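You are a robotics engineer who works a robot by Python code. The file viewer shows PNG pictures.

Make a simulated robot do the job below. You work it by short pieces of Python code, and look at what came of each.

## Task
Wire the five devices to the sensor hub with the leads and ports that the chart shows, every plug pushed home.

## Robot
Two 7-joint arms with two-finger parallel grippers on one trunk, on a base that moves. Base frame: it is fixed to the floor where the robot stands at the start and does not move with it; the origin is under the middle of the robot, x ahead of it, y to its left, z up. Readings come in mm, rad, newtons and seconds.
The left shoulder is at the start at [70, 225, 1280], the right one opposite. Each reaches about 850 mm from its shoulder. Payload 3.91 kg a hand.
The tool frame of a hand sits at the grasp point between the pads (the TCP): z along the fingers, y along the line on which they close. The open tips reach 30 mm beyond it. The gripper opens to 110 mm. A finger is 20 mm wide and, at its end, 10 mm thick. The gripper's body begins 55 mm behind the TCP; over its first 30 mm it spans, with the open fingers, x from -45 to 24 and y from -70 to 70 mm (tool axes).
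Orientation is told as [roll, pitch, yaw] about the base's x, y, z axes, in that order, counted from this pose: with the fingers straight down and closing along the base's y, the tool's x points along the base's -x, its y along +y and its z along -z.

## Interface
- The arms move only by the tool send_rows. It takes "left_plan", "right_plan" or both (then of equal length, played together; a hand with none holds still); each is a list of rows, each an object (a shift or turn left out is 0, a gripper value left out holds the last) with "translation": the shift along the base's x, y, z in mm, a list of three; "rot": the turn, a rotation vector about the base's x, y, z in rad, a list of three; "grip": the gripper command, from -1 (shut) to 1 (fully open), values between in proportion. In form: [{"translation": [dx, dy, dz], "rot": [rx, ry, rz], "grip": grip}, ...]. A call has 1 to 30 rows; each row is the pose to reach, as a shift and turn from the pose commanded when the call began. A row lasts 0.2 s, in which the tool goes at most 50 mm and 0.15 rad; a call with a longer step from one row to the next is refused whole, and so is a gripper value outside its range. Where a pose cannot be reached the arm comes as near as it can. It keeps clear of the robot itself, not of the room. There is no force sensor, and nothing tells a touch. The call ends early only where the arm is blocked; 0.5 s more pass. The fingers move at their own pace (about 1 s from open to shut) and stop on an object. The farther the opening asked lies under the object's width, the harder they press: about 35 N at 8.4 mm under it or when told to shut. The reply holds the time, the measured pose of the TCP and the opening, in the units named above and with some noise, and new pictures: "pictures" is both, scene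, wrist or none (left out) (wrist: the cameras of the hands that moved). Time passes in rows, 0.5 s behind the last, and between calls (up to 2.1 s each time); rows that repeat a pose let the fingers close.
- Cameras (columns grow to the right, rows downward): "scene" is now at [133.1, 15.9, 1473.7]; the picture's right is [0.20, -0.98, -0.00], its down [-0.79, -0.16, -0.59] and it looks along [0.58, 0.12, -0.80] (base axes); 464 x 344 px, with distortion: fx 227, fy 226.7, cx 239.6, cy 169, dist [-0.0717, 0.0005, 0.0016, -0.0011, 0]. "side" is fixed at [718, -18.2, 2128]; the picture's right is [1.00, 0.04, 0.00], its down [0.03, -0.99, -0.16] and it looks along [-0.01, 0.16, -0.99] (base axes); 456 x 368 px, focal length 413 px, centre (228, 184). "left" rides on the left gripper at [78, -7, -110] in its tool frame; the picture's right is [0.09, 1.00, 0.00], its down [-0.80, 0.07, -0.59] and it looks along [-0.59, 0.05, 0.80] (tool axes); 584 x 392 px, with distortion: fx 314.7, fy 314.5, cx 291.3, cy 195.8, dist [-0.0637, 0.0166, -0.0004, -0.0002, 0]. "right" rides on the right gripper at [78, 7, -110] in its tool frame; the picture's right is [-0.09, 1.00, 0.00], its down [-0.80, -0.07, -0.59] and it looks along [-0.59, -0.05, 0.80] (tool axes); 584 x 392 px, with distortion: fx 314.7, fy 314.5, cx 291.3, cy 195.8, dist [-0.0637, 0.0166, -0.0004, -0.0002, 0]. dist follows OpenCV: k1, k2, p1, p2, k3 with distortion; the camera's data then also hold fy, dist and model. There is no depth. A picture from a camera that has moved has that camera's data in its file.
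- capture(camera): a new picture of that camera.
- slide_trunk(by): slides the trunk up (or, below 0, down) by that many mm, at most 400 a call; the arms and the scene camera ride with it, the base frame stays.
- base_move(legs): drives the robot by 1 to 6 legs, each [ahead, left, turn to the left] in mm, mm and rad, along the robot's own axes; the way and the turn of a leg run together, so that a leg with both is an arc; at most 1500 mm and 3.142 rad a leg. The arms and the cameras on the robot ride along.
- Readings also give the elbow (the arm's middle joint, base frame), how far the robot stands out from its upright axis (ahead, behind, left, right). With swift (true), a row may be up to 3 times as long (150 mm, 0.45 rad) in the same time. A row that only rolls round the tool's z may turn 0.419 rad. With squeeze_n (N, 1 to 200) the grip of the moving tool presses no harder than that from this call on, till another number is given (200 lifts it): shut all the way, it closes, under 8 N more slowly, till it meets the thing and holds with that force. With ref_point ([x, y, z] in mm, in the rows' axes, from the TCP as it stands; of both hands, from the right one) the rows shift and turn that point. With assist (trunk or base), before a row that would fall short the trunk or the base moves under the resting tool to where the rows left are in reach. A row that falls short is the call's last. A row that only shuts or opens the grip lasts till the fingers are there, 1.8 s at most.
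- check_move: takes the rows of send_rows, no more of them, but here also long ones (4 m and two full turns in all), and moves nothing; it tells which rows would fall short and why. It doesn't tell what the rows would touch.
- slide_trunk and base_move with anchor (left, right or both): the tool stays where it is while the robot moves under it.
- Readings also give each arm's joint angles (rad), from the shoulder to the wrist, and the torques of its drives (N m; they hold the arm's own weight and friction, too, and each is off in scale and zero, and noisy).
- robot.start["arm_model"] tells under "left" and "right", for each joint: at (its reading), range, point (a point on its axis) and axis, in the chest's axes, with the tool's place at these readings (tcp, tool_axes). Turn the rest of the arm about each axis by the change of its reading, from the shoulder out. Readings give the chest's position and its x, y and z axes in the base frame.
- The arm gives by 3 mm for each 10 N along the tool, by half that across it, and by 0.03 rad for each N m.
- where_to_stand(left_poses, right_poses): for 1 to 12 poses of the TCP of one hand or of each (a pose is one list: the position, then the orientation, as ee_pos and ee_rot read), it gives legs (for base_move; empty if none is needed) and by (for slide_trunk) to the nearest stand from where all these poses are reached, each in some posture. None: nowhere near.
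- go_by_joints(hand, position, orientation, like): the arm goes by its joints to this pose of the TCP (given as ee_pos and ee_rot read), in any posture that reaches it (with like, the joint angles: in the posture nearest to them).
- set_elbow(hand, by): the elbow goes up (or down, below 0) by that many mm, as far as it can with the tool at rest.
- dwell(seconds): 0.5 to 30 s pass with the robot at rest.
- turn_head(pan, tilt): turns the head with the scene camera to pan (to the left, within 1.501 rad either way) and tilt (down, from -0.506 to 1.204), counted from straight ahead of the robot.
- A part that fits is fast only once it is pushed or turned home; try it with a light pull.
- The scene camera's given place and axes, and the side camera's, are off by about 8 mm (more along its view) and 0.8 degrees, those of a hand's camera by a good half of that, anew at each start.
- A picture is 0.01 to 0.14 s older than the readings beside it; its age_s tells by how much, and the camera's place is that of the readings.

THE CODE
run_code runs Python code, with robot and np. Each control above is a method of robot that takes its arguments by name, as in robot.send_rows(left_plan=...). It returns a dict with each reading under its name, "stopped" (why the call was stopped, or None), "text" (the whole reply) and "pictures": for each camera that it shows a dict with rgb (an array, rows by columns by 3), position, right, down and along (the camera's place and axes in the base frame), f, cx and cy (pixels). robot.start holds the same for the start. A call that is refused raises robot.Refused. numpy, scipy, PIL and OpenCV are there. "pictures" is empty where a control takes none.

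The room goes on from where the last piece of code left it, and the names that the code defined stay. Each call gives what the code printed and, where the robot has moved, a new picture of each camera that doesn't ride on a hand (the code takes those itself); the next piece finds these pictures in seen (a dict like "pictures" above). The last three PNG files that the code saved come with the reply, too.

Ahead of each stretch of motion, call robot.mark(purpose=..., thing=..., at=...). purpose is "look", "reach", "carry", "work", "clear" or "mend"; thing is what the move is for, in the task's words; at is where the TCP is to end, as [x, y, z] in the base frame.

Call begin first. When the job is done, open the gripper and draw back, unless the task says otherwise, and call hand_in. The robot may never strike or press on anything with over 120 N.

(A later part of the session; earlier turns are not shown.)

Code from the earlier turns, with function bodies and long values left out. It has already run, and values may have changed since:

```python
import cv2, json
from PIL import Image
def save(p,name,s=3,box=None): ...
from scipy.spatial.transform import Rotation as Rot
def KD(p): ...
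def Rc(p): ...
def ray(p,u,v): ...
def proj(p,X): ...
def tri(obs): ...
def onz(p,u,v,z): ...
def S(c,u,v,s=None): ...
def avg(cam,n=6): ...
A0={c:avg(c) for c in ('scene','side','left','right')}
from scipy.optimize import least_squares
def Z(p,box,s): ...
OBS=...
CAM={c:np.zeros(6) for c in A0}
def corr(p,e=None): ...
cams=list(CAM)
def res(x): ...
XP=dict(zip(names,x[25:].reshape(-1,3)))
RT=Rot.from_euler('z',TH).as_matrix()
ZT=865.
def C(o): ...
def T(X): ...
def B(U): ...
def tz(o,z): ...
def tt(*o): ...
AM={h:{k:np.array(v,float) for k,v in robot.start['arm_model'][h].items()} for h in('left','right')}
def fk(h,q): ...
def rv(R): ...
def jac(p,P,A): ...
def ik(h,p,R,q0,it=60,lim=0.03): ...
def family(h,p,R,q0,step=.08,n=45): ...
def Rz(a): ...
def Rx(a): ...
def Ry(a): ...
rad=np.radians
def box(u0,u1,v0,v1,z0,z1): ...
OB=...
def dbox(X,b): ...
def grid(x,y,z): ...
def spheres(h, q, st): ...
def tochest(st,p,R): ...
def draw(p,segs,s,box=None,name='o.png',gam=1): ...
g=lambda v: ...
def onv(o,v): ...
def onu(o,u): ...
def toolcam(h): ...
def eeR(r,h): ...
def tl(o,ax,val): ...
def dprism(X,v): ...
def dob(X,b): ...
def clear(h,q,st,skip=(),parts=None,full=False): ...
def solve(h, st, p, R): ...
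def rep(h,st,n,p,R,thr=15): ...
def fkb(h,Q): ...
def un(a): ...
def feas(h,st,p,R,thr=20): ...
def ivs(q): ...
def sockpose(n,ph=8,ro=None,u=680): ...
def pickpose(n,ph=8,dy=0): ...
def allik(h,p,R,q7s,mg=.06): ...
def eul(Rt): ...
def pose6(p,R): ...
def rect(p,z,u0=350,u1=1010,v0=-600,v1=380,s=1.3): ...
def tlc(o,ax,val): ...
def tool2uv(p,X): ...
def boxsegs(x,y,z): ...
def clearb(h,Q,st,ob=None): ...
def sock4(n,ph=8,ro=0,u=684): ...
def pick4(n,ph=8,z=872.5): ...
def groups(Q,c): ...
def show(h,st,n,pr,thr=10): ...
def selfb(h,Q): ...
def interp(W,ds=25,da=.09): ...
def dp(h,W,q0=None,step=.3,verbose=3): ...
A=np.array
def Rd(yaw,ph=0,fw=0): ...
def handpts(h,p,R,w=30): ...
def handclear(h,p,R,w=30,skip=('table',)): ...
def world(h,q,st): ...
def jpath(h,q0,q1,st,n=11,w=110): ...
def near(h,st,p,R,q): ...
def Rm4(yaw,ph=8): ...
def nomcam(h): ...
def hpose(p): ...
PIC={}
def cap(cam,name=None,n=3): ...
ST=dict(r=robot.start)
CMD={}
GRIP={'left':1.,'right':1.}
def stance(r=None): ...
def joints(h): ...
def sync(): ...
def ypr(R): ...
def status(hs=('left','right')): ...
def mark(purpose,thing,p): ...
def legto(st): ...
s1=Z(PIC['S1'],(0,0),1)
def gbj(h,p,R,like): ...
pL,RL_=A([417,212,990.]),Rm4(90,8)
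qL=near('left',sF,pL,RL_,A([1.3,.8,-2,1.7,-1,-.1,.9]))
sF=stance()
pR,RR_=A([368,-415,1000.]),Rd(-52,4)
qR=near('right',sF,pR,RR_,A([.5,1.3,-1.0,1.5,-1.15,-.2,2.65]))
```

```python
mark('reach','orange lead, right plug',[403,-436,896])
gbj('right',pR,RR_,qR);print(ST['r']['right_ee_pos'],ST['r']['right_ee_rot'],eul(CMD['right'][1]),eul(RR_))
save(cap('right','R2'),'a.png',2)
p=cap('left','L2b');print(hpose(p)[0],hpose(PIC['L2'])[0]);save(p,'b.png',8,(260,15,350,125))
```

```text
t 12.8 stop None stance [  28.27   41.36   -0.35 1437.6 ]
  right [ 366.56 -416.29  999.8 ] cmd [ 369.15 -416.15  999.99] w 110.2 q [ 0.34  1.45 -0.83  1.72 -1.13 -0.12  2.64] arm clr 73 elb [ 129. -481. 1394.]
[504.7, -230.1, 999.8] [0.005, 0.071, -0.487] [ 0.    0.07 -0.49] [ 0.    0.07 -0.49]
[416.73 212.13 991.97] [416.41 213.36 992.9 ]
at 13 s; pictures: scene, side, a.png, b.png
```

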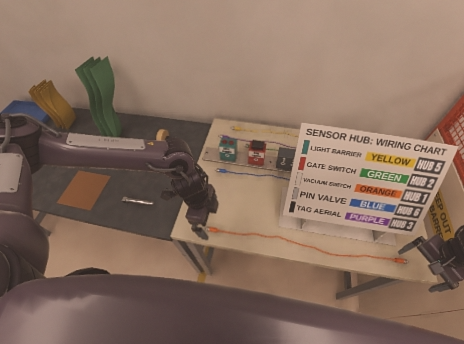

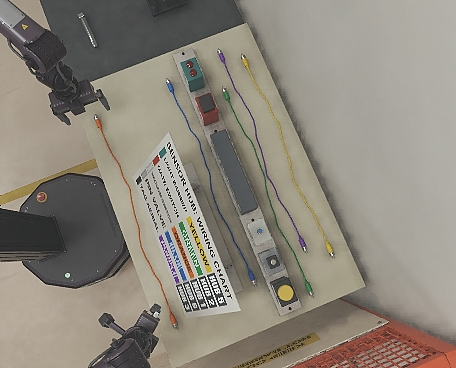

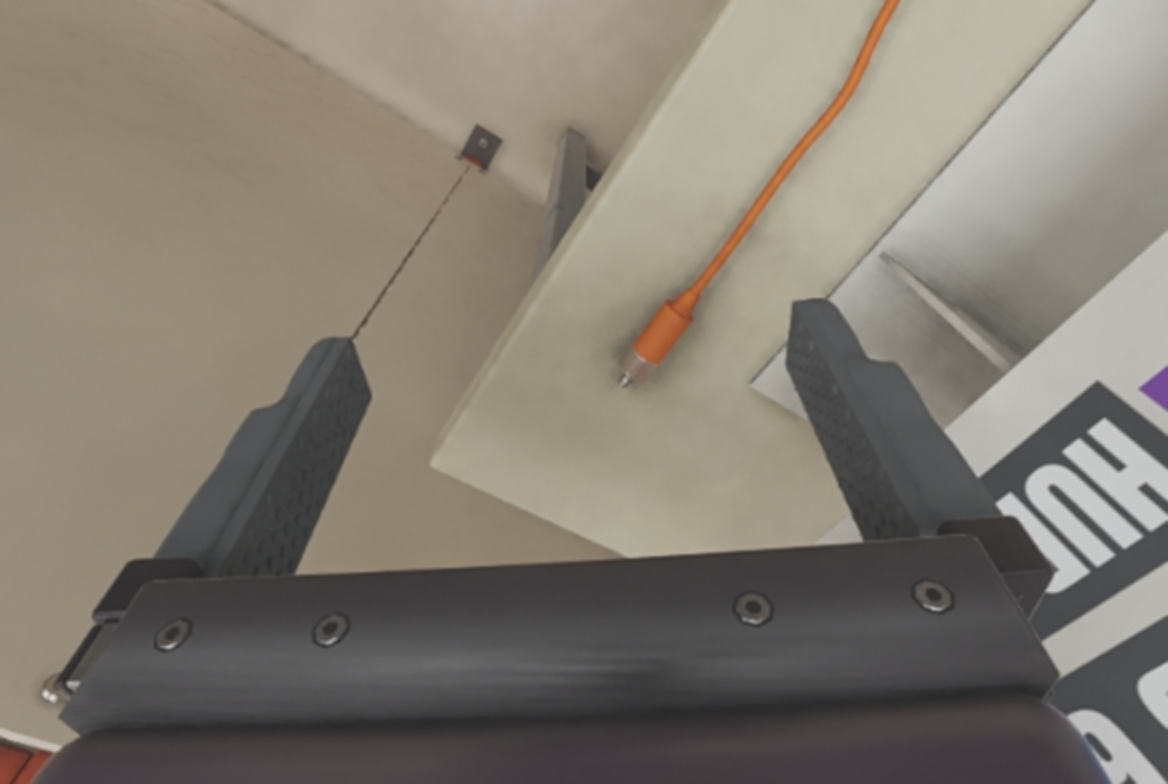

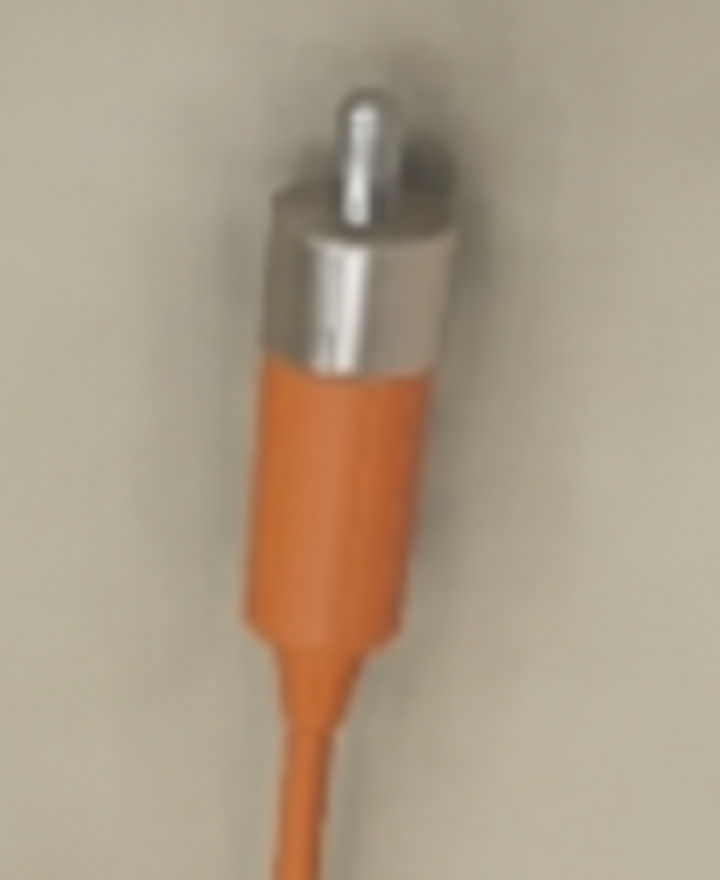

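```python
def gray(p): return cv2.cvtColor(p['rgb'],cv2.COLOR_RGB2GRAY).astype(np.float32)
def shift(pa,pb,box):
    a=gray(pa)[box[1]:box[3],box[0]:box[2]];b=gray(pb)[box[1]:box[3],box[0]:box[2]]
    W=np.eye(2,3,dtype=np.float32);cv2.findTransformECC(a,b,W,cv2.MOTION_TRANSLATION,(3,100,1e-6),None,1);return W[:,2]
a,b=PIC['L2'],PIC['L2b']
for bx,z in(((275,20,335,115),872),((530,160,580,240),867),((115,85,140,105),300),((50,250,200,300),None)):
    c=((bx[0]+bx[2])/2,(bx[1]+bx[3])/2)
    print(shift(a,b,bx),None if z is None else proj(b,onz(a,*c,z))[0]-c)
for k in('L2','L2b'): print([PIC[k][j].round(4).tolist() for j in('position','right','along')])
print(ST['r']['left_ee_pos'],ST['r']['left_ee_rot'],B(hpose(b)[0]),eul(hpose(b)[1]).round(4).tolist())
```

```text
[ 0.34 -0.77] [-0.15 -1.41]
[ 0.29 -0.04] [ 1.82 -0.72]
[-0.09 -0.07] [ 0.16 -0.16]
[0. 0.] None
[[248.9, 446.9, 1090.8], [0.8738, 0.4859, -0.0148], [0.3311, -0.6171, -0.7139]]
[[249.9, 446.1, 1089.8], [0.8751, 0.4839, -0.0153], [0.3295, -0.6186, -0.7133]]
[294.4, 362.6, 989.6] [-0.005, -0.141, -1.151] [293.62 363.93 991.97] [-0.0027, -0.1425, -1.1539]
at 13 s; pictures: none, as the robot has not moved
```

```python
def O(n,u,v,s=2,box=(0,0)): return (n,box[0]+(u+.5)/s-.5,box[1]+(v+.5)/s-.5)
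OBS2={}
for n,os_ in OBS.items():
    OBS2[n]=[({'scene':'S0','side':'T0','left':'L0','right':'R0'}[p['cam']],u,v) for p,u,v in os_]
def add(pic,s=2,box=(0,0),**kw):
    for n,a in kw.items(): OBS2.setdefault(n,[]).append(O(pic,*a,s,box))
add('L1',footBL=(104,237),footFL=(33,39),railFL=(468,329),screw1=(459,359),blueL=(399,284),purL=(441,437),yelL=(408,475),eyeL=(349,405),H1=(113,334),H2=(72,331),hubTFL=(113,361),hubTBL=(127,400))
add('L0',5,(130,100),H1=(385,611),H2=(266,644),H3=(153,674))
add('T0',7,(140,30),footBL=(360,925),purL=(548,130),hubTBL=(597,694))
add('L2',screw2=(1151,500));add('L2b',8,(260,15),orL=(368,92))
add('R1',tableFR=(305,11),orR=(446,71),footFR=(499,137),footFL=(1026,89),chBR=(482,175),chBL=(1117,118),gusRF=(599,133),screw4=(451,419))
add('T0',7,(160,170),screw4=(910,969),screw3=(651,350))
add('R2',tableFR=(430,464),orR=(620,387),footFR=(750,382),gusRF=(883,254),ffoot=(483,143))
add('R0',ffoot=(567,76));add('R0',5,(420,120),gusRF=(378,287))
add('S0',3,footFR=(999,511),ffoot=(985,800))
add('S1',3,tableFL=(513,710),tableFR=(1311,848),tableBL=(644,356),orL=(614,686),orR=(1227,786),chTL=(906,370),chTR=(1373,438),footFL=(837,680),footFR=(1187,737),screw1=(621,459),screw2=(812,486),blueL=(644,511),chBL=(851,646),chBR=(1247,708))
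def dcam(p,e,d):
    R=Rc(p);q=dict(p);q['position']=p['position']+R@(e[:3]+d[:3]);q['right'],q['down'],q['along']=(R@Rot.from_rotvec(e[3:]+d[3:]).as_matrix()).T;return q
def fproj(p,X):
    Y=(np.atleast_2d(X)-p['position'])@np.c_[p['right'],p['down'],p['along']];x=Y[:,0]/Y[:,2];y=Y[:,1]/Y[:,2];r2=x*x+y*y
    k1,k2,p1,p2,_=p.get('dist',np.zeros(5));g=1+k1*r2+k2*r2*r2
    return np.c_[(x*g+2*p1*x*y+p2*(r2+2*x*x))*p['f']+p['cx'],(y*g+p1*(r2+2*y*y)+2*p2*x*y)*p.get('fy',p['f'])+p['cy']]
DP={}
def bundle():
    global ZT
    names=list(OBS2);pics=sorted({o[0] for os_ in OBS2.values() for o in os_});nb=24+6*len(pics)
    X0=[XP[n] if n in XP else (tri([(corr(PIC[o[0]]),o[1],o[2]) for o in OBS2[n]])[0] if len(OBS2[n])>1 else onz(corr(PIC[OBS2[n][0][0]]),*OBS2[n][0][1:],880)) for n in names]
    per={k:([i for i,n in enumerate(names) for o in OBS2[n] if o[0]==k],A([o[1:] for n in names for o in OBS2[n] if o[0]==k])) for k in pics}
    I={n:i for i,n in enumerate(names)}
    def res(x):
        E=dict(zip(cams,x[:24].reshape(4,6)));D=x[24:nb].reshape(-1,6);zt=x[nb];X=x[nb+1:].reshape(-1,3);r=[]
        for c in cams:
            k=1 if c in('scene','side') else .55;r+=[E[c][:3]/(k*A([5,5,8])),E[c][3:]/(k*.009)]
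        for k,d in zip(pics,D):
            p=PIC[k];r+=[d[:3]/.7,d[3:]/.0015,((fproj(dcam(p,E[p['cam']],d),X[per[k][0]])-per[k][1])/.5).ravel()]
        r.append([X[I[n],2]-zt for n in('tableFL','tableFR','tableBL','tableBR')])
        r.append([(X[I[n],2]-zt-7.3)/.7 for n in('orL','orR','blueL','yelL','greL','purL')])
        r.append([(X[I[n],2]-zt-2)/1 for n in('footFL','footFR','footBL')]);r.append([X[I['screw3'],2]-X[I['screw2'],2],(X[I['H3'],2]-X[I['H2'],2])*3,(X[I['H1'],2]-X[I['H2'],2])*3])
        return np.concatenate(r)
    sol=least_squares(res,np.r_[np.ravel([CAM[c] for c in cams]),np.zeros(6*len(pics)),ZT,np.ravel(X0)],loss='soft_l1',x_scale='jac');x=sol.x
    cov=np.linalg.pinv(sol.jac.T@sol.jac);sd=np.sqrt(np.diag(cov))
    for i,c in enumerate(cams): CAM[c]=x[6*i:6*i+6];print(c,CAM[c][:3],np.degrees(CAM[c][3:]),'sd',sd[6*i:6*i+3],np.degrees(sd[6*i+3:6*i+6]))
    ZT=x[nb];print('zt',ZT,sd[nb],'rms',np.sqrt(np.mean(sol.fun**2)))
    XP.update(zip(names,x[nb+1:].reshape(-1,3)));DP.update(zip(pics,x[24:nb].reshape(-1,6)))
bundle()
for n in XP: print(n,T(XP[n]))
```

```text
scene [ -1.33   1.85 -15.58] [-1.03 -0.29  0.17] sd [2.59 3.01 3.21] [0.2  0.17 0.15]
side [ 3.79 -1.06 -3.1 ] [-0.34 -0.04  0.03] sd [5.09 3.59 4.52] [0.18 0.24 0.18]
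left [0.72 1.13 4.62] [ 0.22 -0.9  -0.43] sd [1.58 2.3  2.78] [0.2  0.18 0.16]
right [ 1.28 -7.6  -4.13] [-0.13 -0.28  0.14] sd [1.95 2.51 3.11] [0.21 0.18 0.17]
zt 861.1356058072986 3.4360785529910363 rms 0.6864194571795403
tableFL [369.03 351.4  860.57]
tableFR [ 370.81 -566.65  860.38]
tableBL [986.59 353.09 861.2 ]
tableBR [ 989.86 -568.1   861.14]
orL [418.49 240.74 868.4 ]
orR [ 423.61 -469.94  868.66]
blueL [672.85 268.13 868.6 ]
yelL [928.42 255.18 868.57]
greL [830.02 173.77 868.51]
chTL [ 624.48  -18.4  1226.8 ]
chTR [ 627.05 -440.02 1225.5 ]
chBL [474.6  -18.34 967.25]
chBR [ 475.41 -438.31  967.48]
footFL [476.81 -18.13 862.96]
railFL [716.89 333.67 869.6 ]
screw1 [750.83 324.44 875.03]
screw2 [751.65  44.1  874.66]
sLB [723.34 224.06 913.2 ]
sGS [724.62 104.04 911.96]
hubTFL [727.06  17.49 951.97]
LBTFL [726.22 256.03 961.33]
LBTFR [727.07 194.49 960.49]
GSTFL [726.21 135.81 963.1 ]
GSTFR [725.75  73.93 961.91]
eyeL [749.11 239.05 965.57]
eyeR [749.34 210.89 965.5 ]
footBL [646.12 -18.05 863.47]
purL [863.52 298.86 868.6 ]
H1 [723.39  -4.61 914.7 ]
H2 [723.58 -45.31 914.71]
hubTBL [773.12  15.92 953.64]
H3 [723.36 -84.94 914.71]
footFR [ 476.58 -437.78  862.5 ]
gusRF [ 480.98 -358.05  864.95]
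screw4 [ 753.46 -539.    872.55]
screw3 [ 752.65 -257.93  874.66]
ffoot [ 294.43 -617.66   25.57]
at 13 s; pictures: none, as the robot has not moved
```

```python
def crops(items,name,s=8,gam=1):
    ims=[]
    for p,b in items:
        im=cv2.resize(p['rgb'][b[1]:b[3],b[0]:b[2]],None,fx=s,fy=s,interpolation=cv2.INTER_CUBIC);ims.append((255*(im/255.)**gam).astype(np.uint8))
    Image.fromarray(np.hstack(ims)).save(name)
crops([(PIC['L2b'],(110,120,200,250)),(PIC['L2b'],(390,140,480,270))],'a.png',8,.6)
crops([(PIC['R2'],(110,160,200,290)),(PIC['R2'],(385,140,475,270))],'b.png',8,.6)
```

```text
at 13 s; pictures: a.png, b.png
```

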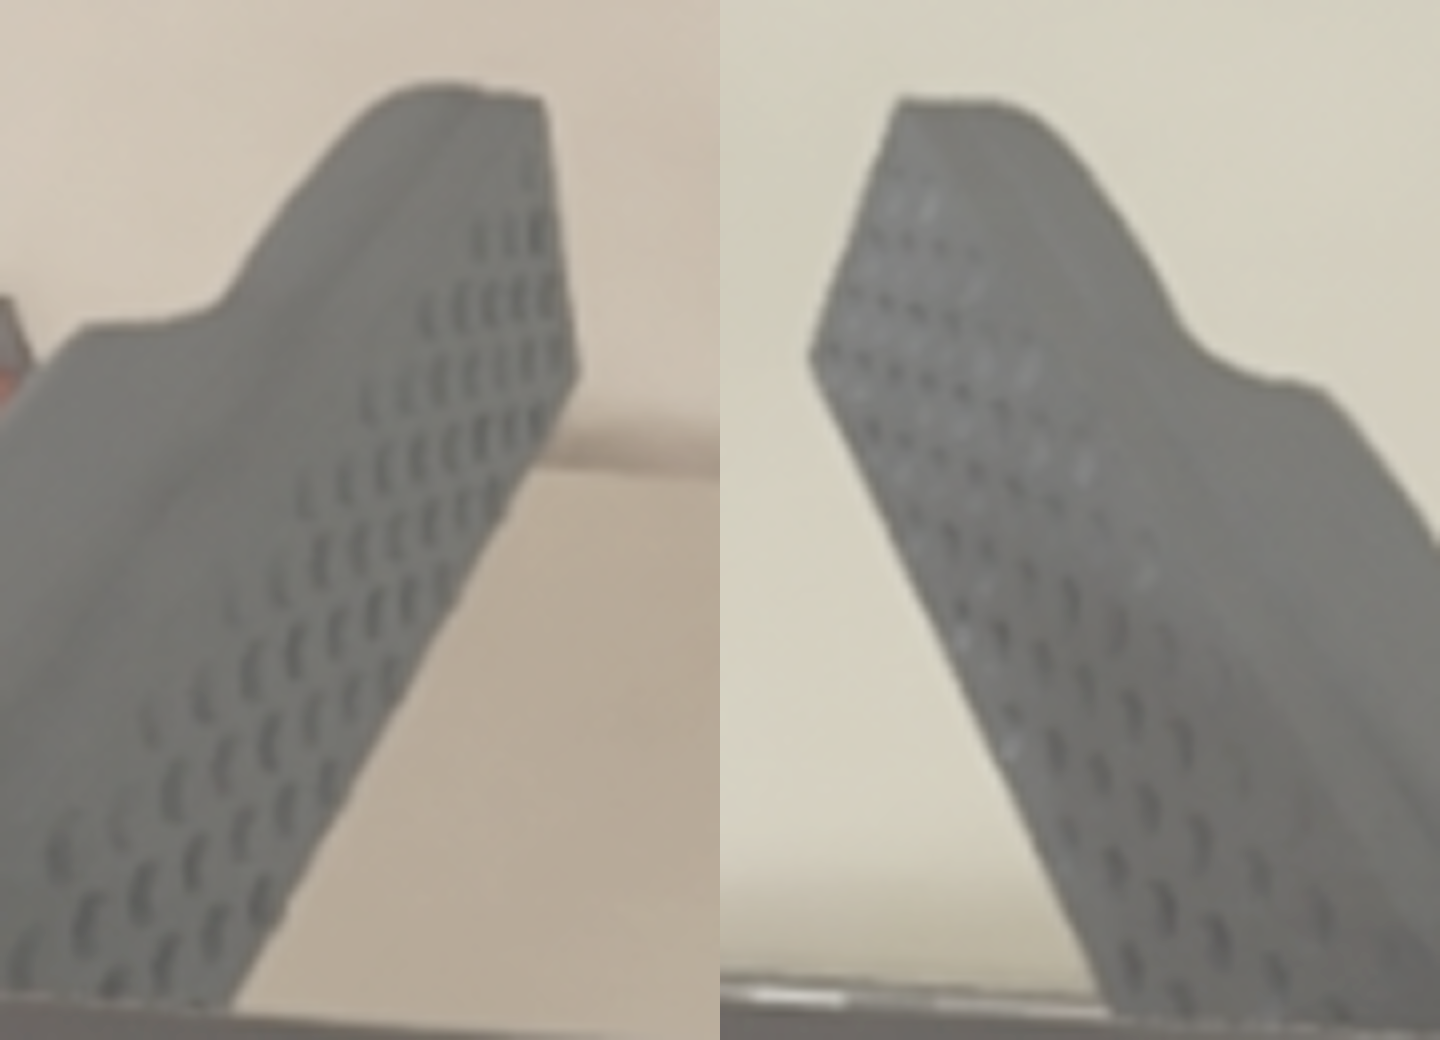

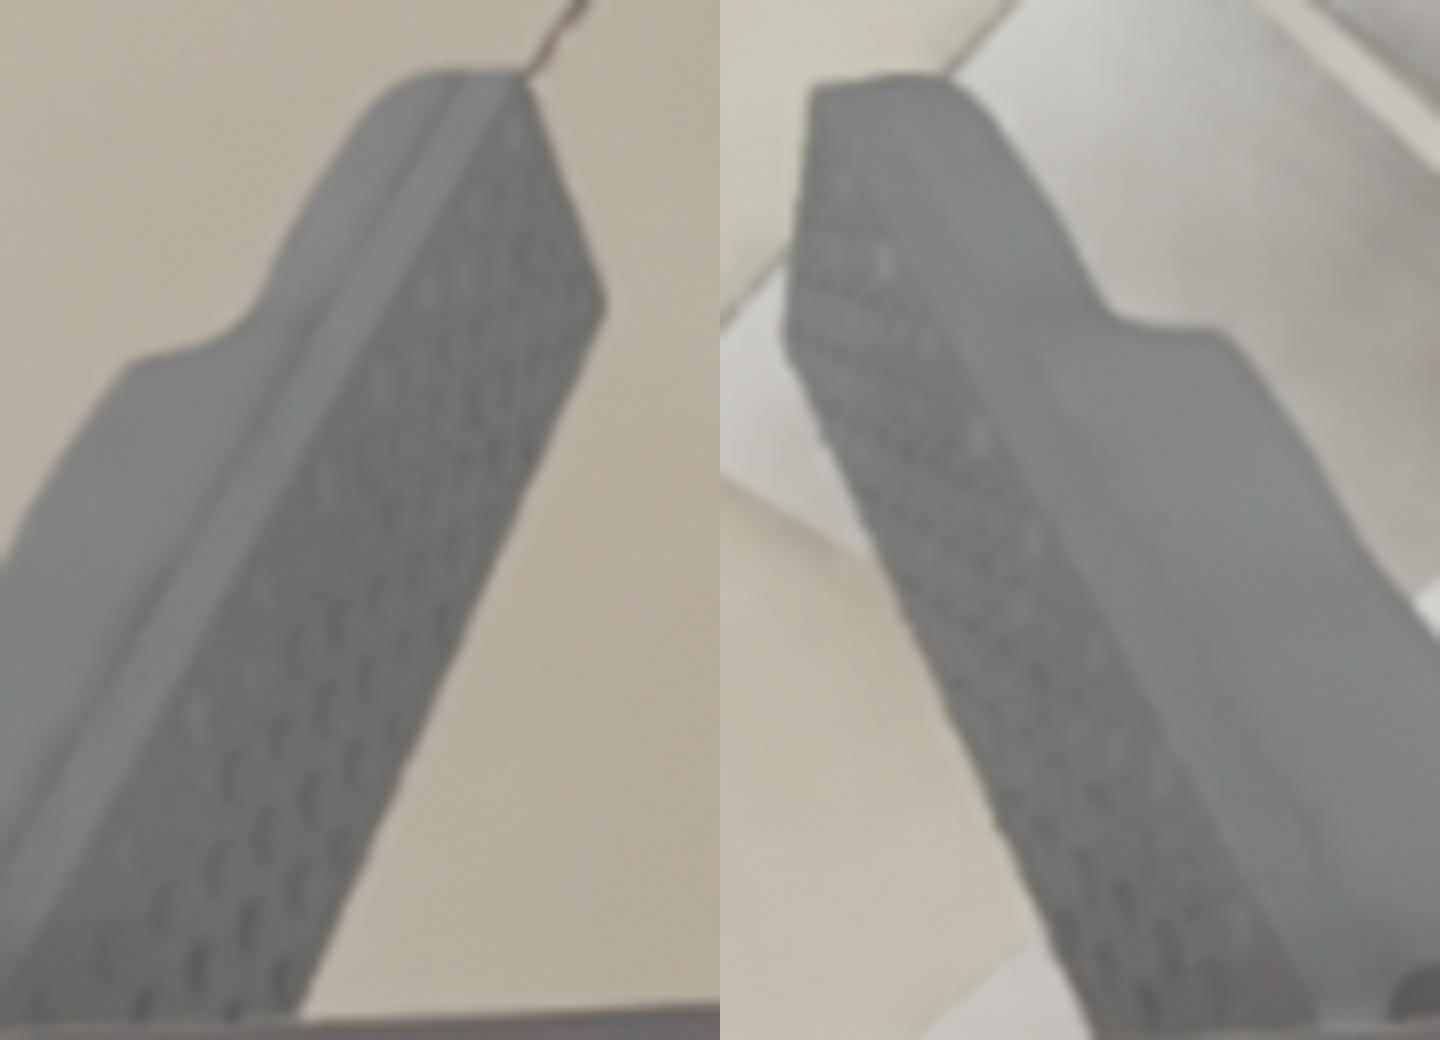

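```python
def px(u,v,s,box=(0,0)): return [box[0]+(u+.5)/s-.5,box[1]+(v+.5)/s-.5]
FO={'left':A([px(544,97,8,(110,120)),px(582,378,8,(110,120)),px(180,96,8,(390,140)),px(88,360,8,(390,140)),px(232,1003,8,(110,120)),px(388,1005,8,(390,140))]+[px(*a,2) for a in[(158,544),(360,560),(845,592),(1027,600)]]),
 'right':A([px(526,70,8,(110,160)),px(608,305,8,(110,160)),px(91,87,8,(385,140)),px(63,348,8,(385,140)),px(300,1017,8,(110,160)),px(372,1035,8,(385,140))]+[px(*a,2) for a in[(173,634),(330,629),(753,608),(933,596)]])}
def tcam(h,e=None):
    Rn,tn=nomcam(h);p={k:PIC['L0'][k] for k in('f','fy','cx','cy','dist')};p.update(position=tn,right=Rn[:,0],down=Rn[:,1],along=Rn[:,2])
    return dcam(p,CAM[h] if e is None else e,np.zeros(6))
G0=A([10,30,55.12,24,-69,25,43,-28,-28,-28,-28.])
def gres(E,g):
    a,zt,w,xs,zs,y1,y2=g[:7];r=[[(a-10)/.5,(zt-30)/.3,(w-55.12)/.1]]
    for i,h in enumerate(('left','right')):
        X=A([[a,-w,zt],[-a,-w,zt],[a,w,zt],[-a,w,zt],[-a,-w,g[7+2*i]],[-a,w,g[8+2*i]],[xs,-y2,zs],[xs,-y1,zs],[xs,y1,zs],[xs,y2,zs]])
        r.append(((fproj(tcam(h,E[h]),X)-FO[h])/.35).ravel())
    return np.concatenate(r)
def bundle():
    global ZT,G0
    names=list(OBS2);pics=sorted({o[0] for os_ in OBS2.values() for o in os_});nb=24+6*len(pics)
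    X0=[XP[n] if n in XP else (tri([(corr(PIC[o[0]]),o[1],o[2]) for o in OBS2[n]])[0] if len(OBS2[n])>1 else onz(corr(PIC[OBS2[n][0][0]]),*OBS2[n][0][1:],880)) for n in names]
    per={k:([i for i,n in enumerate(names) for o in OBS2[n] if o[0]==k],A([o[1:] for n in names for o in OBS2[n] if o[0]==k])) for k in pics}
    I={n:i for i,n in enumerate(names)}
    def res(x):
        E=dict(zip(cams,x[:24].reshape(4,6)));D=x[24:nb].reshape(-1,6);zt=x[nb];X=x[nb+12:].reshape(-1,3);r=[gres(E,x[nb+1:nb+12])]
        for c in cams:
            k=1 if c in('scene','side') else .55;r+=[E[c][:3]/(k*A([5,5,8])),E[c][3:]/(k*.009)]
        for k,d in zip(pics,D):
            p=PIC[k];r+=[d[:3]/.7,d[3:]/.0015,((fproj(dcam(p,E[p['cam']],d),X[per[k][0]])-per[k][1])/.5).ravel()]
        r.append([X[I[n],2]-zt for n in('tableFL','tableFR','tableBL','tableBR')])
        r.append([(X[I[n],2]-zt-7.3)/.7 for n in('orL','orR','blueL','yelL','greL','purL')])
        r.append([(X[I[n],2]-zt-2)/1 for n in('footFL','footFR','footBL')]);r.append([X[I['screw3'],2]-X[I['screw2'],2],(X[I['H3'],2]-X[I['H2'],2])*3,(X[I['H1'],2]-X[I['H2'],2])*3])
        return np.concatenate(r)
    sol=least_squares(res,np.r_[np.ravel([CAM[c] for c in cams]),np.zeros(6*len(pics)),ZT,G0,np.ravel(X0)],loss='soft_l1',x_scale='jac');x=sol.x
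    cov=np.linalg.pinv(sol.jac.T@sol.jac);sd=np.sqrt(np.diag(cov))
    for i,c in enumerate(cams): CAM[c]=x[6*i:6*i+6];print(c,CAM[c][:3],np.degrees(CAM[c][3:]),'sd',sd[6*i:6*i+3],np.degrees(sd[6*i+3:6*i+6]))
    ZT=x[nb];G0=x[nb+1:nb+12];print('zt',ZT,sd[nb],'rms',np.sqrt(np.mean(sol.fun**2)),G0);print(gres(CAM,G0).round(1))
    XP.update(zip(names,x[nb+12:].reshape(-1,3)));DP.update(zip(pics,x[24:nb].reshape(-1,6)))
bundle()
for n in ('orL','orR','chBR','chTR','chTL','sLB','H1','footFR'): print(n,T(XP[n]))
```

```text
scene [ -2.22   3.99 -11.6 ] [-0.99 -0.33  0.12] sd [2.37 2.51 1.49] [0.19 0.16 0.12]
side [ 2.86 -1.57  2.32] [-0.32 -0.03 -0.02] sd [4.66 3.47 2.49] [0.17 0.23 0.14]
left [ 0.23 -1.94  7.6 ] [ 0.12 -0.69 -0.36] sd [0.18 0.33 0.4 ] [0.11 0.07 0.05]
right [  3.75 -10.03  -1.38] [-0.18 -0.26  0.08] sd [0.27 0.36 0.42] [0.12 0.1  0.06]
zt 858.2730581498404 1.1443206888425184 rms 0.6841308202743933 [  9.51  29.96  55.14  22.69 -62.66  24.98  45.51 -24.26 -23.8  -28.41 -27.79]
[-1.  -0.1  0.2  0.5 -0.3  0.1  0.1 -0.2  0.4 -0.  -0.   0.4  0.2  0.1 -0.   0.  -0.6 -0.4  0.4  0.1 -0.5 -0.   0.5 -0.4 -0.2  1.2  1.2  0.7  0.1  0.1 -1.
 -0.6 -0.2 -0.1  0.1 -0.3 -0.1  0.7  0.   0.   0.4 -0.3 -0.2]
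orL [418.75 241.12 865.63]
orR [ 424.77 -467.73  865.81]
chBR [ 476.25 -436.08  964.45]
chTR [ 627.45 -437.77 1221.93]
chTL [ 624.5   -16.96 1223.23]
sLB [722.88 225.07 910.53]
H1 [724.08  -3.85 910.22]
footFR [ 477.57 -435.61  859.65]
at 13 s; pictures: none, as the robot has not moved
```

```python
from scipy.ndimage import map_coordinates,gaussian_filter1d
for k in('hub','LB','GS','VS','PV','TA','table','chart'): OB[k]=(OB[k][0]+[1,1.5,-5],OB[k][1],OB[k][2])
def tcamw(p,d=None):   # corrected camera in the table frame
    q=dcam(p,CAM[p['cam']],np.zeros(6) if d is None else d)
    for k in('position','right','down','along'): q[k]=T(q[k])
    return q
def incam(p):  # the same picture with the camera in the tool frame
    q=tcam(p['cam']);q['rgb']=p['rgb'];q['cam']=p['cam'];return q
def edges(q,X,Tn,w=3,minmag=4):
    uv=fproj(q,X);t=un(fproj(q,X+Tn*.2)-uv);n=np.c_[-t[:,1],t[:,0]]
    if 'lab' not in q: q['lab']=cv2.cvtColor(q['rgb'].astype(np.float32)/255,cv2.COLOR_RGB2Lab)*A([1,1.3,1.3],np.float32)
    s=np.arange(-w-1.5,w+1.51,.25);G=0
    for k in(-.7,0,.7):
        P=uv[:,None]+s[None,:,None]*n[:,None]+k*t[:,None]
        G=G+np.stack([map_coordinates(q['lab'][...,c],[P[...,1],P[...,0]],order=1,mode='nearest') for c in range(3)],-1)/3
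    g=np.linalg.norm(gaussian_filter1d(G,2,axis=1,order=1),axis=2)*4
    pk=np.zeros_like(g,bool);pk[:,1:-1]=(g[:,1:-1]>=g[:,:-2])&(g[:,1:-1]>g[:,2:]);pk&=(abs(s)<=w)
    sc_=np.where(pk,g*np.exp(-.5*(s/(w*.8))**2),0);i=np.clip(sc_.argmax(1),1,len(s)-2);r=np.arange(len(i))
    a,b,c=g[r,i-1],g[r,i],g[r,i+1];off=s[i]+.25*np.clip(.5*(a-c)/np.minimum(a-2*b+c,-1e-9),-1,1)
    H,W=q['rgb'].shape[:2];ok=(sc_.max(1)>0)&(b>minmag*.4)&(uv[:,0]>3)&(uv[:,0]<W-4)&(uv[:,1]>3)&(uv[:,1]<H-4)
    return uv+off[:,None]*n,n,ok*np.clip(b/minmag,0,1)
PS=A([9.5,10.,25.,2.4,7.1,7.3])   # pin, sleeve, handle lengths; radii
def plugcurves(tip,d,cam,ps=None,parts='hbrsp'):
    Lp,Ls,Lh,rp,rs,rh=PS if ps is None else ps;d=un(d);X=[];Tn=[]
    w=cam-tip;sc_=-(w@d);e1=w-(w@d)*d;D=np.linalg.norm(e1);e1=e1/D;e2=np.cross(d,e1)
    def sil(s0,s1,r,n):
        a=np.arccos(r/D)
        for sg in(1,-1):
            for s in np.linspace(s0,s1,n): X.append(tip-s*d+r*(np.cos(a)*e1+sg*np.sin(a)*e2));Tn.append(d)
    def arc(s,r,a0,a1,n):
        for a in rad(np.linspace(a0,a1,n)): X.append(tip-s*d+r*(np.cos(a)*e1+np.sin(a)*e2));Tn.append(-np.sin(a)*e1+np.cos(a)*e2)
    if 'h' in parts: sil(Lp+Ls+2,Lp+Ls+Lh-2,rh,10)
    if 'b' in parts: arc(Lp+Ls,rh,-65,65,13)
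    if 'r' in parts: arc(Lp+Ls+Lh,rh-.2,42,75,4);arc(Lp+Ls+Lh,rh-.2,-75,-42,4)
    if 's' in parts: sil(Lp+1.5,Lp+Ls-1.5,rs,4);arc(Lp,rs,-60,60,7)
    if 'p' in parts:
        sil(3,6,rp,3);c=tip-rp*d;vv=un(cam-c);f=un(d-(d@vv)*vv)
        for a in rad(np.linspace(-60,60,5)): X.append(c+rp*(np.cos(a)*f+np.sin(a)*e2));Tn.append(-np.sin(a)*f+np.cos(a)*e2)
    return A(X),A(Tn)
def fit(views,x0,prior=None,ws=(5,3,2,1.5),sig=.35):
    # views: list of (camera(x), curves(x,camera))
    x=A(x0,float)
    for w in ws:
        M=[]
        for cf,mf in views:
            q=cf(x);M.append(edges(q,*mf(x,q),w=w))
        def res(x):
            r=[] if prior is None else [np.ravel(prior(x))]
            for (cf,mf),(uv,n,wt) in zip(views,M):
                q=cf(x);r.append(((fproj(q,mf(x,q)[0])-uv)*n).sum(1)*wt/sig)
            return np.concatenate(r)
        sol=least_squares(res,x,loss='cauchy',f_scale=max(1,w/1.5),x_scale='jac');x=sol.x
    fit.sd=np.sqrt(np.diag(np.linalg.pinv(sol.jac.T@sol.jac)));fit.rms=float(np.median(abs(sol.fun)))*1.48*sig
    return x
def overlay(q,X,s=8,pad=14,gam=.85,box=None,size=None):
    uv=fproj(q,X);H,W=q['rgb'].shape[:2]
    if size: c=(uv.min(0)+uv.max(0))/2;box=[int(np.clip(c[0]-size[0]/2,0,W-size[0])),int(np.clip(c[1]-size[1]/2,0,H-size[1]))];box+=[box[0]+size[0],box[1]+size[1]]
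    b=box or [max(0,int(uv[:,0].min()-pad)),max(0,int(uv[:,1].min()-pad)),min(W,int(uv[:,0].max()+pad)),min(H,int(uv[:,1].max()+pad))]
    im=cv2.resize(q['rgb'][b[1]:b[3],b[0]:b[2]],None,fx=s,fy=s,interpolation=cv2.INTER_CUBIC);im=np.ascontiguousarray((255*(im/255.)**gam).astype(np.uint8))
    for u,v in (uv-b[:2]+.5)*s-.5:
        if abs(u)<1e4 and abs(v)<1e4: cv2.circle(im,(int(round(u)),int(round(v))),2 if s>3 else 1,(0,255,255),-1)
    return im
def sheet(ims,name='a.png'):
    H=max(i.shape[0] for i in ims);Image.fromarray(np.hstack([np.pad(i,((0,H-i.shape[0]),(0,6),(0,0))) for i in ims])).save(name)
def dirv(yaw,el=0): return A([np.cos(yaw)*np.cos(el),np.sin(yaw)*np.cos(el),np.sin(el)])
qa,qb=tcamw(PIC['L2b'],DP['L2b']),tcamw(PIC['R2'],DP['R2'])
zp=ZT+7.3
x=fit([(lambda x:qa,lambda x,q:plugcurves(A([x[0],x[1],zp]),dirv(x[2]),q['position'],x[6:])),(lambda x:qb,lambda x,q:plugcurves(A([x[3],x[4],zp]),dirv(x[5]),q['position'],x[6:]))],
      np.r_[418.7,241,np.pi/2,424.7,-467.7,-np.pi/2,PS],lambda x:(x[6:]-PS)/2)
print(x,fit.sd,fit.rms)
sheet([overlay(qa,plugcurves(A([x[0],x[1],zp]),dirv(x[2]),qa['position'],x[6:])[0]),overlay(qb,plugcurves(A([x[3],x[4],zp]),dirv(x[5]),qb['position'],x[6:])[0])])
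```

```text
code29:28: RuntimeWarning: invalid value encountered in arccos
  a=np.arccos(r/D)
[ 418.83  239.78    1.59  424.81 -465.97   -1.56    7.96   11.16   24.94    1.02    7.53    7.08] [0.14 0.18 0.   0.15 0.22 0.01 0.23 0.14 0.16 0.14 0.13 0.05] 0.15963699866061185
at 13 s; pictures: a.png
```

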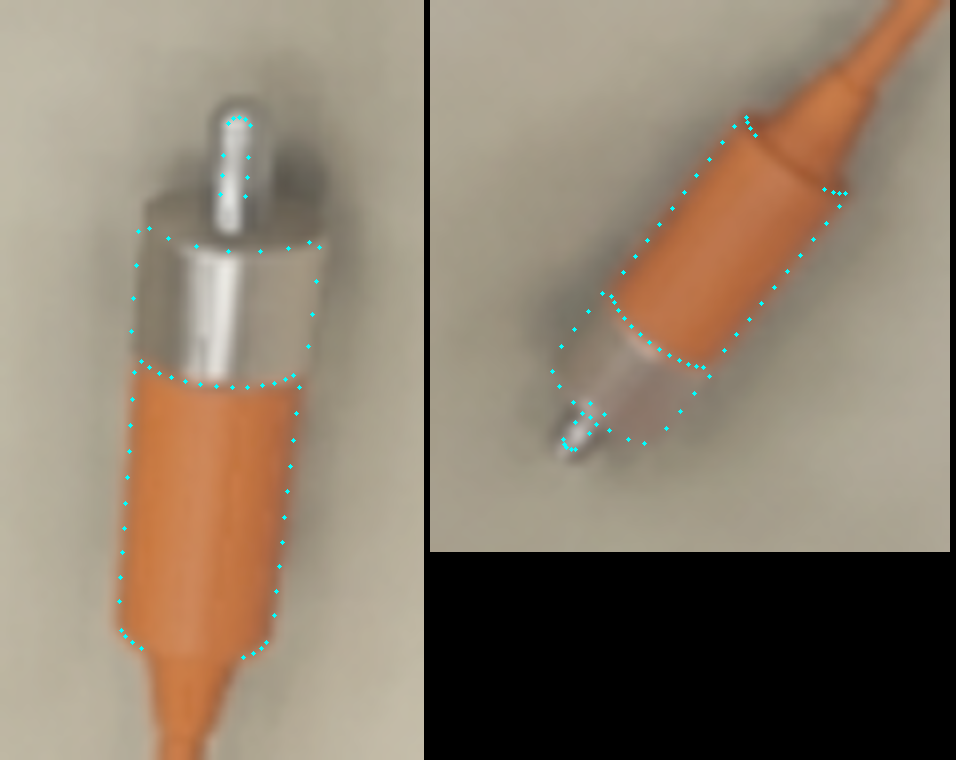

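```python
import warnings;warnings.filterwarnings('ignore')
PS=A([9.3,11.1,25.,2.5,7.5,7.5])
_edges=edges
def edges(q,X,Tn,w=3,minmag=4):
    if 'lab' not in q: q['lab']=q['rgb'].astype(np.float32)*.4
    return _edges(q,X,Tn,w,minmag)
CMD['left']=(pL,RL_);CMD['right']=(pR,RR_)
def g2w(g): return (g+1)*55.1
def w2g(w): return float(np.clip(w/55.1-1,-1,1))
def plan(W,v=32,om=.12,nmin=2,blend=.35):
    # W: hand -> list of (p,R,width or None); all hands have equally many waypoints
    hs=list(W);V={}
    for h in hs:
        p0,R0=CMD[h];w=g2w(GRIP[h]);rows=[np.r_[p0,0,0,0,w]];prev=np.zeros(3)
        for p,R,ww in W[h]:
            w=w if ww is None else ww;r=rv(R@R0.T);n=np.linalg.norm(r)
            if n>1e-6:
                alt=r*(1-2*np.pi/n)
                if np.linalg.norm(alt-prev)<np.linalg.norm(r-prev): r=alt
            prev=r;rows.append(np.r_[p,r,w])
        V[h]=A(rows)
    M=np.hstack([V[h] for h in hs]);K=len(M);D=[M[0]]
    for i in range(1,K):
        if i<K-1:
            a=M[i]+(M[i-1]-M[i])*blend;b=M[i]+(M[i+1]-M[i])*blend
            D+=list(np.linspace(D[-1],a,12)[1:]);t=np.linspace(0,1,14)[1:,None];D+=list((1-t)**2*a+2*t*(1-t)*M[i]+t*t*b)
        else: D+=list(np.linspace(D[-1],M[i],12)[1:])
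    D=A(D);dd=np.diff(D,axis=0).reshape(len(D)-1,len(hs),7)
    dt=np.maximum(np.linalg.norm(dd[...,:3],axis=2)/v,np.linalg.norm(dd[...,3:6],axis=2)/om).max(1)+1e-9;s=np.r_[0,np.cumsum(dt)]
    n=max(nmin,int(np.ceil(s[-1]+2)));ramp=min(2.5,n/2);k=np.arange(n)+.5;sp=np.minimum(1,np.minimum(k,n-k)/ramp);t=np.cumsum(sp)/sp.sum()*s[-1]
    O_=np.c_[tuple(np.interp(t,s,D[:,j]) for j in range(D.shape[1]))].reshape(n,len(hs),7)
    return {h:[(r[:3],Rot.from_rotvec(r[3:6]).as_matrix()@CMD[h][1],r[6]) for r in O_[:,i]] for i,h in enumerate(hs)}
def torows(P):
    return {h+'_plan':[dict(translation=B(p-CMD[h][0]).tolist(),rot=B(Rot.from_matrix(R@CMD[h][1].T).as_rotvec()).tolist(),grip=w2g(w)) for p,R,w in P[h]] for h in P}
def sim(P,st=None,q0=None,every=3):
    st=st or stance();out={}
    for h in P:
        q=joints(h) if q0 is None else q0[h];m=[1e9,(1e9,''),9]
        for k,(p,R,w) in enumerate(P[h]):
            q,ok=ik(h,*tochest(st,p,R),q);c=clearb(h,q[None],st)[0];hc=handclear(h,p,R,max(w,15));r=AM[h]['range'];mg=np.minimum(q-r[:,0],r[:,1]-q).min()
            m=[min(m[0],c),min(m[1],hc),min(m[2],mg)]
            if every and(k%every==0 or k==len(P[h])-1) or not ok: print('  ',h[0],k,p.round(),q,'' if ok else 'NOIK','arm %.0f self %.0f'%(c,selfb(h,q[None])[0]),hc)
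        print(h,len(P[h]),'rows; min arm %.0f'%m[0],m[1],'margin %.2f'%m[2]);out[h]=q
    return out
def chk(P): print(robot.check_move(**torows({h:P[h][:30] for h in P}))['text'])
LOG=[]
def run(P,quiet=False,**kw):
    n=len(next(iter(P.values())))
    for i in range(0,n,30):
        Pi={h:P[h][i:i+30] for h in P};r=robot.send_rows(**torows(Pi),**kw);ST['r']=r
        if r['stopped']:
            print('STOPPED',r['stopped'],r['text']);sync();status(P);raise RuntimeError('stopped')
        for h in P: CMD[h]=Pi[h][-1][:2];GRIP[h]=w2g(Pi[h][-1][2])
    for h in P: LOG.append((h,CMD[h][0].copy(),T(r[h+'_ee_pos']),joints(h)))
    if not quiet: status(P)
    return r
def grasp4(tip,yaw,ph=8,e=5,back=33.5):   # pin on the camera's side
    R=Rm4(yaw,ph);return tip-back*dirv(rad(yaw))-R[:,2]*(30-e),R
def graspD(tip,yaw,ph=4,e=5.5,back=33.5):   # pin away from the camera
    R=Rd(yaw,ph);return tip-back*dirv(rad(yaw))-R[:,2]*(30-e),R
gL,RgL=grasp4(A([418.8,241,ZT+7.5]),91);gR,RgR=graspD(A([407,-467.3,ZT+7.5]),-89.5)
print(gL,gR,handclear('right',gR,RgR,66))
up=lambda z:A([0,0,z])
P=plan({'left':[(gL+up(60),RgL,60),(gL+up(22),RgL,36)],'right':[(A([398,-431,940.]),Rd(-76,4),72),(gR+up(22),Rd(-87,4),66)]},v=25,om=.1)
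sim(P);chk(P)
```

```text
[419.32 210.98 890.53] [ 406.72 -435.51  890.21] (9, 'chart')
   l 0 [417. 212. 988.] [ 1.34  0.85 -1.95  1.86 -0.96 -0.22  0.95]  arm 256 self 193 (204, 'chart')
   l 3 [418. 211. 966.] [ 1.29  0.82 -1.97  1.81 -0.91 -0.23  0.92]  arm 249 self 194 (200, 'chart')
   l 6 [419. 211. 927.] [ 1.22  0.76 -1.99  1.7  -0.82 -0.24  0.87]  arm 213 self 194 (195, 'chart')
   l 8 [419. 211. 913.] [ 1.19  0.74 -2.    1.66 -0.79 -0.23  0.85]  arm 199 self 195 (193, 'chart')
left 9 rows; min arm 199 (193, 'chart') margin 0.51
   r 0 [ 369. -416.  997.] [ 0.35  1.42 -0.83  1.68 -1.15 -0.12  2.64]  arm 75 self 285 (44, 'chart')
   r 3 [ 387. -425.  963.] [ 0.35  1.31 -0.83  1.51 -1.13 -0.15  2.78]  arm 84 self 276 (30, 'chart')
   r 6 [ 403. -434.  923.] [ 0.36  1.18 -0.82  1.32 -1.08 -0.18  2.92]  arm 91 self 262 (17, 'chart')
   r 8 [ 407. -436.  912.] [ 0.36  1.15 -0.82  1.27 -1.07 -0.19  2.96]  arm 84 self 257 (9, 'chart')
right 9 rows; min arm 75 (9, 'chart') margin 0.04
every row is in reach
at 13 s; pictures: scene, side
```

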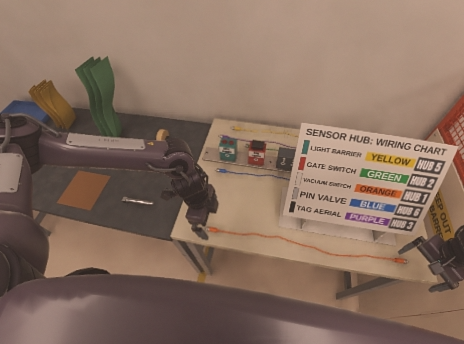

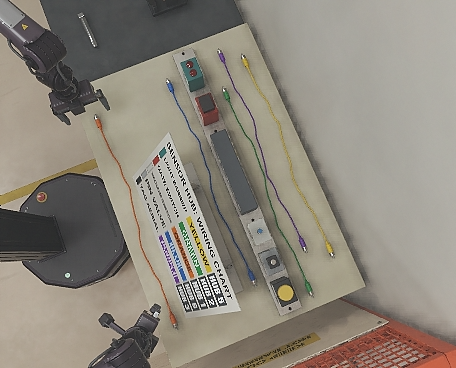

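```python
gR,RgR=graspD(A([403.5,-467.3,ZT+7.5]),-88)
P=plan({'left':[(gL+up(60),RgL,60),(gL+up(22),RgL,36)],'right':[(A([395,-431,940.]),Rd(-76,4),76),(gR+up(22),Rd(-86,4),72)]},v=25,om=.1)
mark('reach','orange lead, both plugs',gR)
run(P)
for h,n in(('left','L3'),('right','R3')): p=cap(h,n);print(hpose(p)[0],np.degrees(rv(hpose(p)[1]@CMD[h][1].T)),np.degrees(rv(RT.T@eeR(ST['r'],h)@CMD[h][1].T)))
save(PIC['L3'],'a.png',2);save(PIC['R3'],'b.png',2)
```

```text
t 15.0 stop None stance [  28.27   41.36   -0.35 1438.5 ]
  left [419.06 210.28 912.1 ] cmd [419.32 210.98 912.53] w 35.8 q [ 1.2   0.76 -2.01  1.67 -0.78 -0.25  0.85] arm clr 200 elb [ 316.  455. 1350.]
  right [ 403.01 -436.45  911.4 ] cmd [ 402.39 -435.53  912.21] w 76.6 q [ 0.34  1.17 -0.81  1.31 -1.06 -0.19  2.96] arm clr 92 elb [ 154. -454. 1323.]
[418.56 211.88 913.91] [ 0.09 -0.12 -0.05] [ 0.04 -0.06  0.02]
[ 403.52 -435.59  913.04] [-0.17  0.13 -0.06] [-0.05  0.11 -0.17]
at 15 s; pictures: scene, side, a.png, b.png
```

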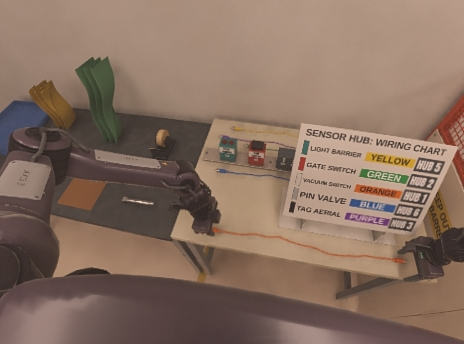

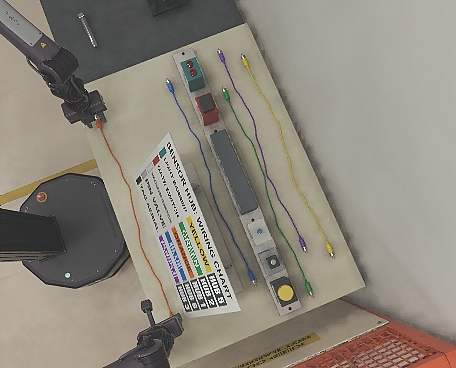

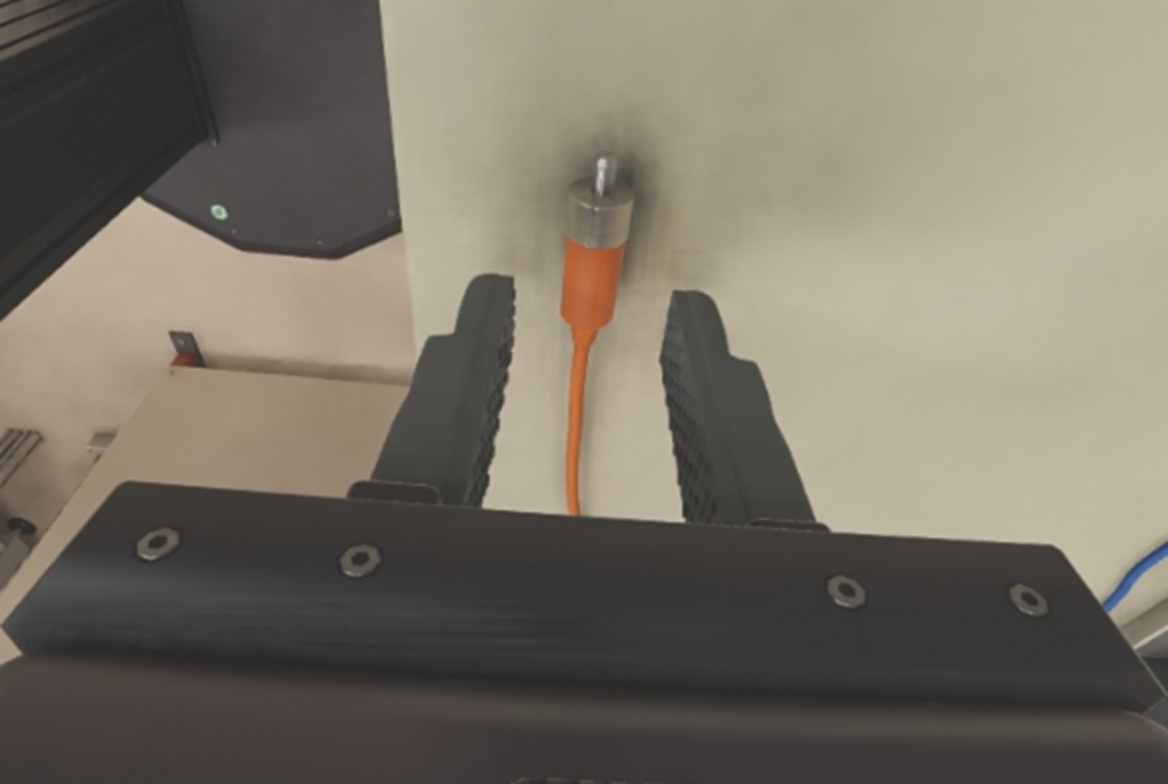

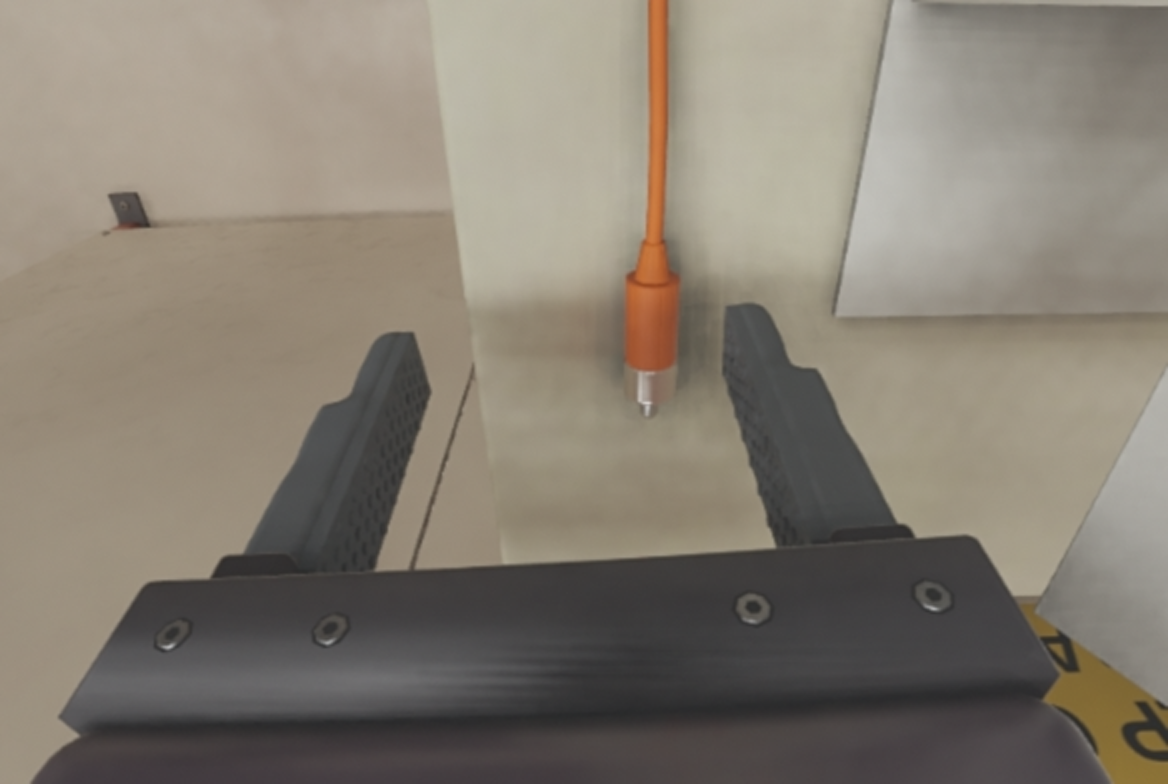

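```python
def wcam(p,pose=None,d=None):
    # hand camera in the table frame, from the tool pose (default: the commanded one stored with the picture)
    t,R=pose or p['pose'];c=tcam(p['cam'])
    if d is not None: t=t+d[:3];R=Rot.from_rotvec(d[3:]).as_matrix()@R
    c['position']=t+R@c['position']
    for k in('right','down','along'): c[k]=R@c[k]
    c['rgb']=p['rgb'];c['cam']=p['cam']
    if 'lab' not in p: p['lab']=p['rgb'].astype(np.float32)*.4
    c['lab']=p['lab'];return c
PIC['L2']['pose']=PIC['L2b']['pose']=(pL,RL_);PIC['R2']['pose']=(pR,RR_);PIC['L3']['pose']=CMD['left'];PIC['R3']['pose']=CMD['right']
_cap=cap
def cap(cam,name=None,n=3):
    p=_cap(cam,name,n)
    if cam in CMD:
        p['pose']=CMD[cam];r=ST['r'];p['read']=(T(r[cam+'_ee_pos']),RT.T@eeR(r,cam));p['q']=joints(cam)
    return p
ks=['L2b','L3','R2','R3']
def mk(i):
    j=0 if i<2 else 4
    return (lambda x:wcam(PIC[ks[i]],d=x[14+6*i:20+6*i]),lambda x,q:plugcurves(x[j:j+3],dirv(x[j+3]),q['position'],x[8:14],'hbrs'))
V=[mk(i) for i in range(4)]
x=fit(V,np.r_[418.7,241,865,np.pi/2,424.7,-467.5,865,-np.pi/2,PS,np.zeros(24)],lambda x:np.r_[(x[8:14]-PS)/[.01,1,1,.01,1,1],(x[14:].reshape(4,6)/[.6,.6,.6,.002,.002,.002]).ravel()])
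print(x[:14],fit.sd[:14],fit.rms);print(x[14:].reshape(4,6))
sheet([overlay(c(x),plugcurves(x[j:j+3],dirv(x[j+3]),c(x)['position'],x[8:14])[0],7,8) for (c,m),j in zip(V,(0,0,4,4))])
```

```text
[ 419.35  241.44  865.76    1.58  424.28 -466.64  864.39   -1.56    9.3    11.24   24.73    2.5     7.59    7.25] [0.7  1.85 1.92 0.   0.75 1.3  2.15 0.   0.01 0.16 0.27 0.01 0.11 0.09] 0.16122563766586406
[[-0.33 -0.54  0.13 -0.    0.   -0.  ]
 [ 0.33  0.54 -0.13 -0.   -0.    0.  ]
 [ 0.21  0.28  0.05  0.   -0.    0.  ]
 [-0.21 -0.28 -0.05  0.    0.   -0.  ]]
at 15 s; pictures: a.png
```

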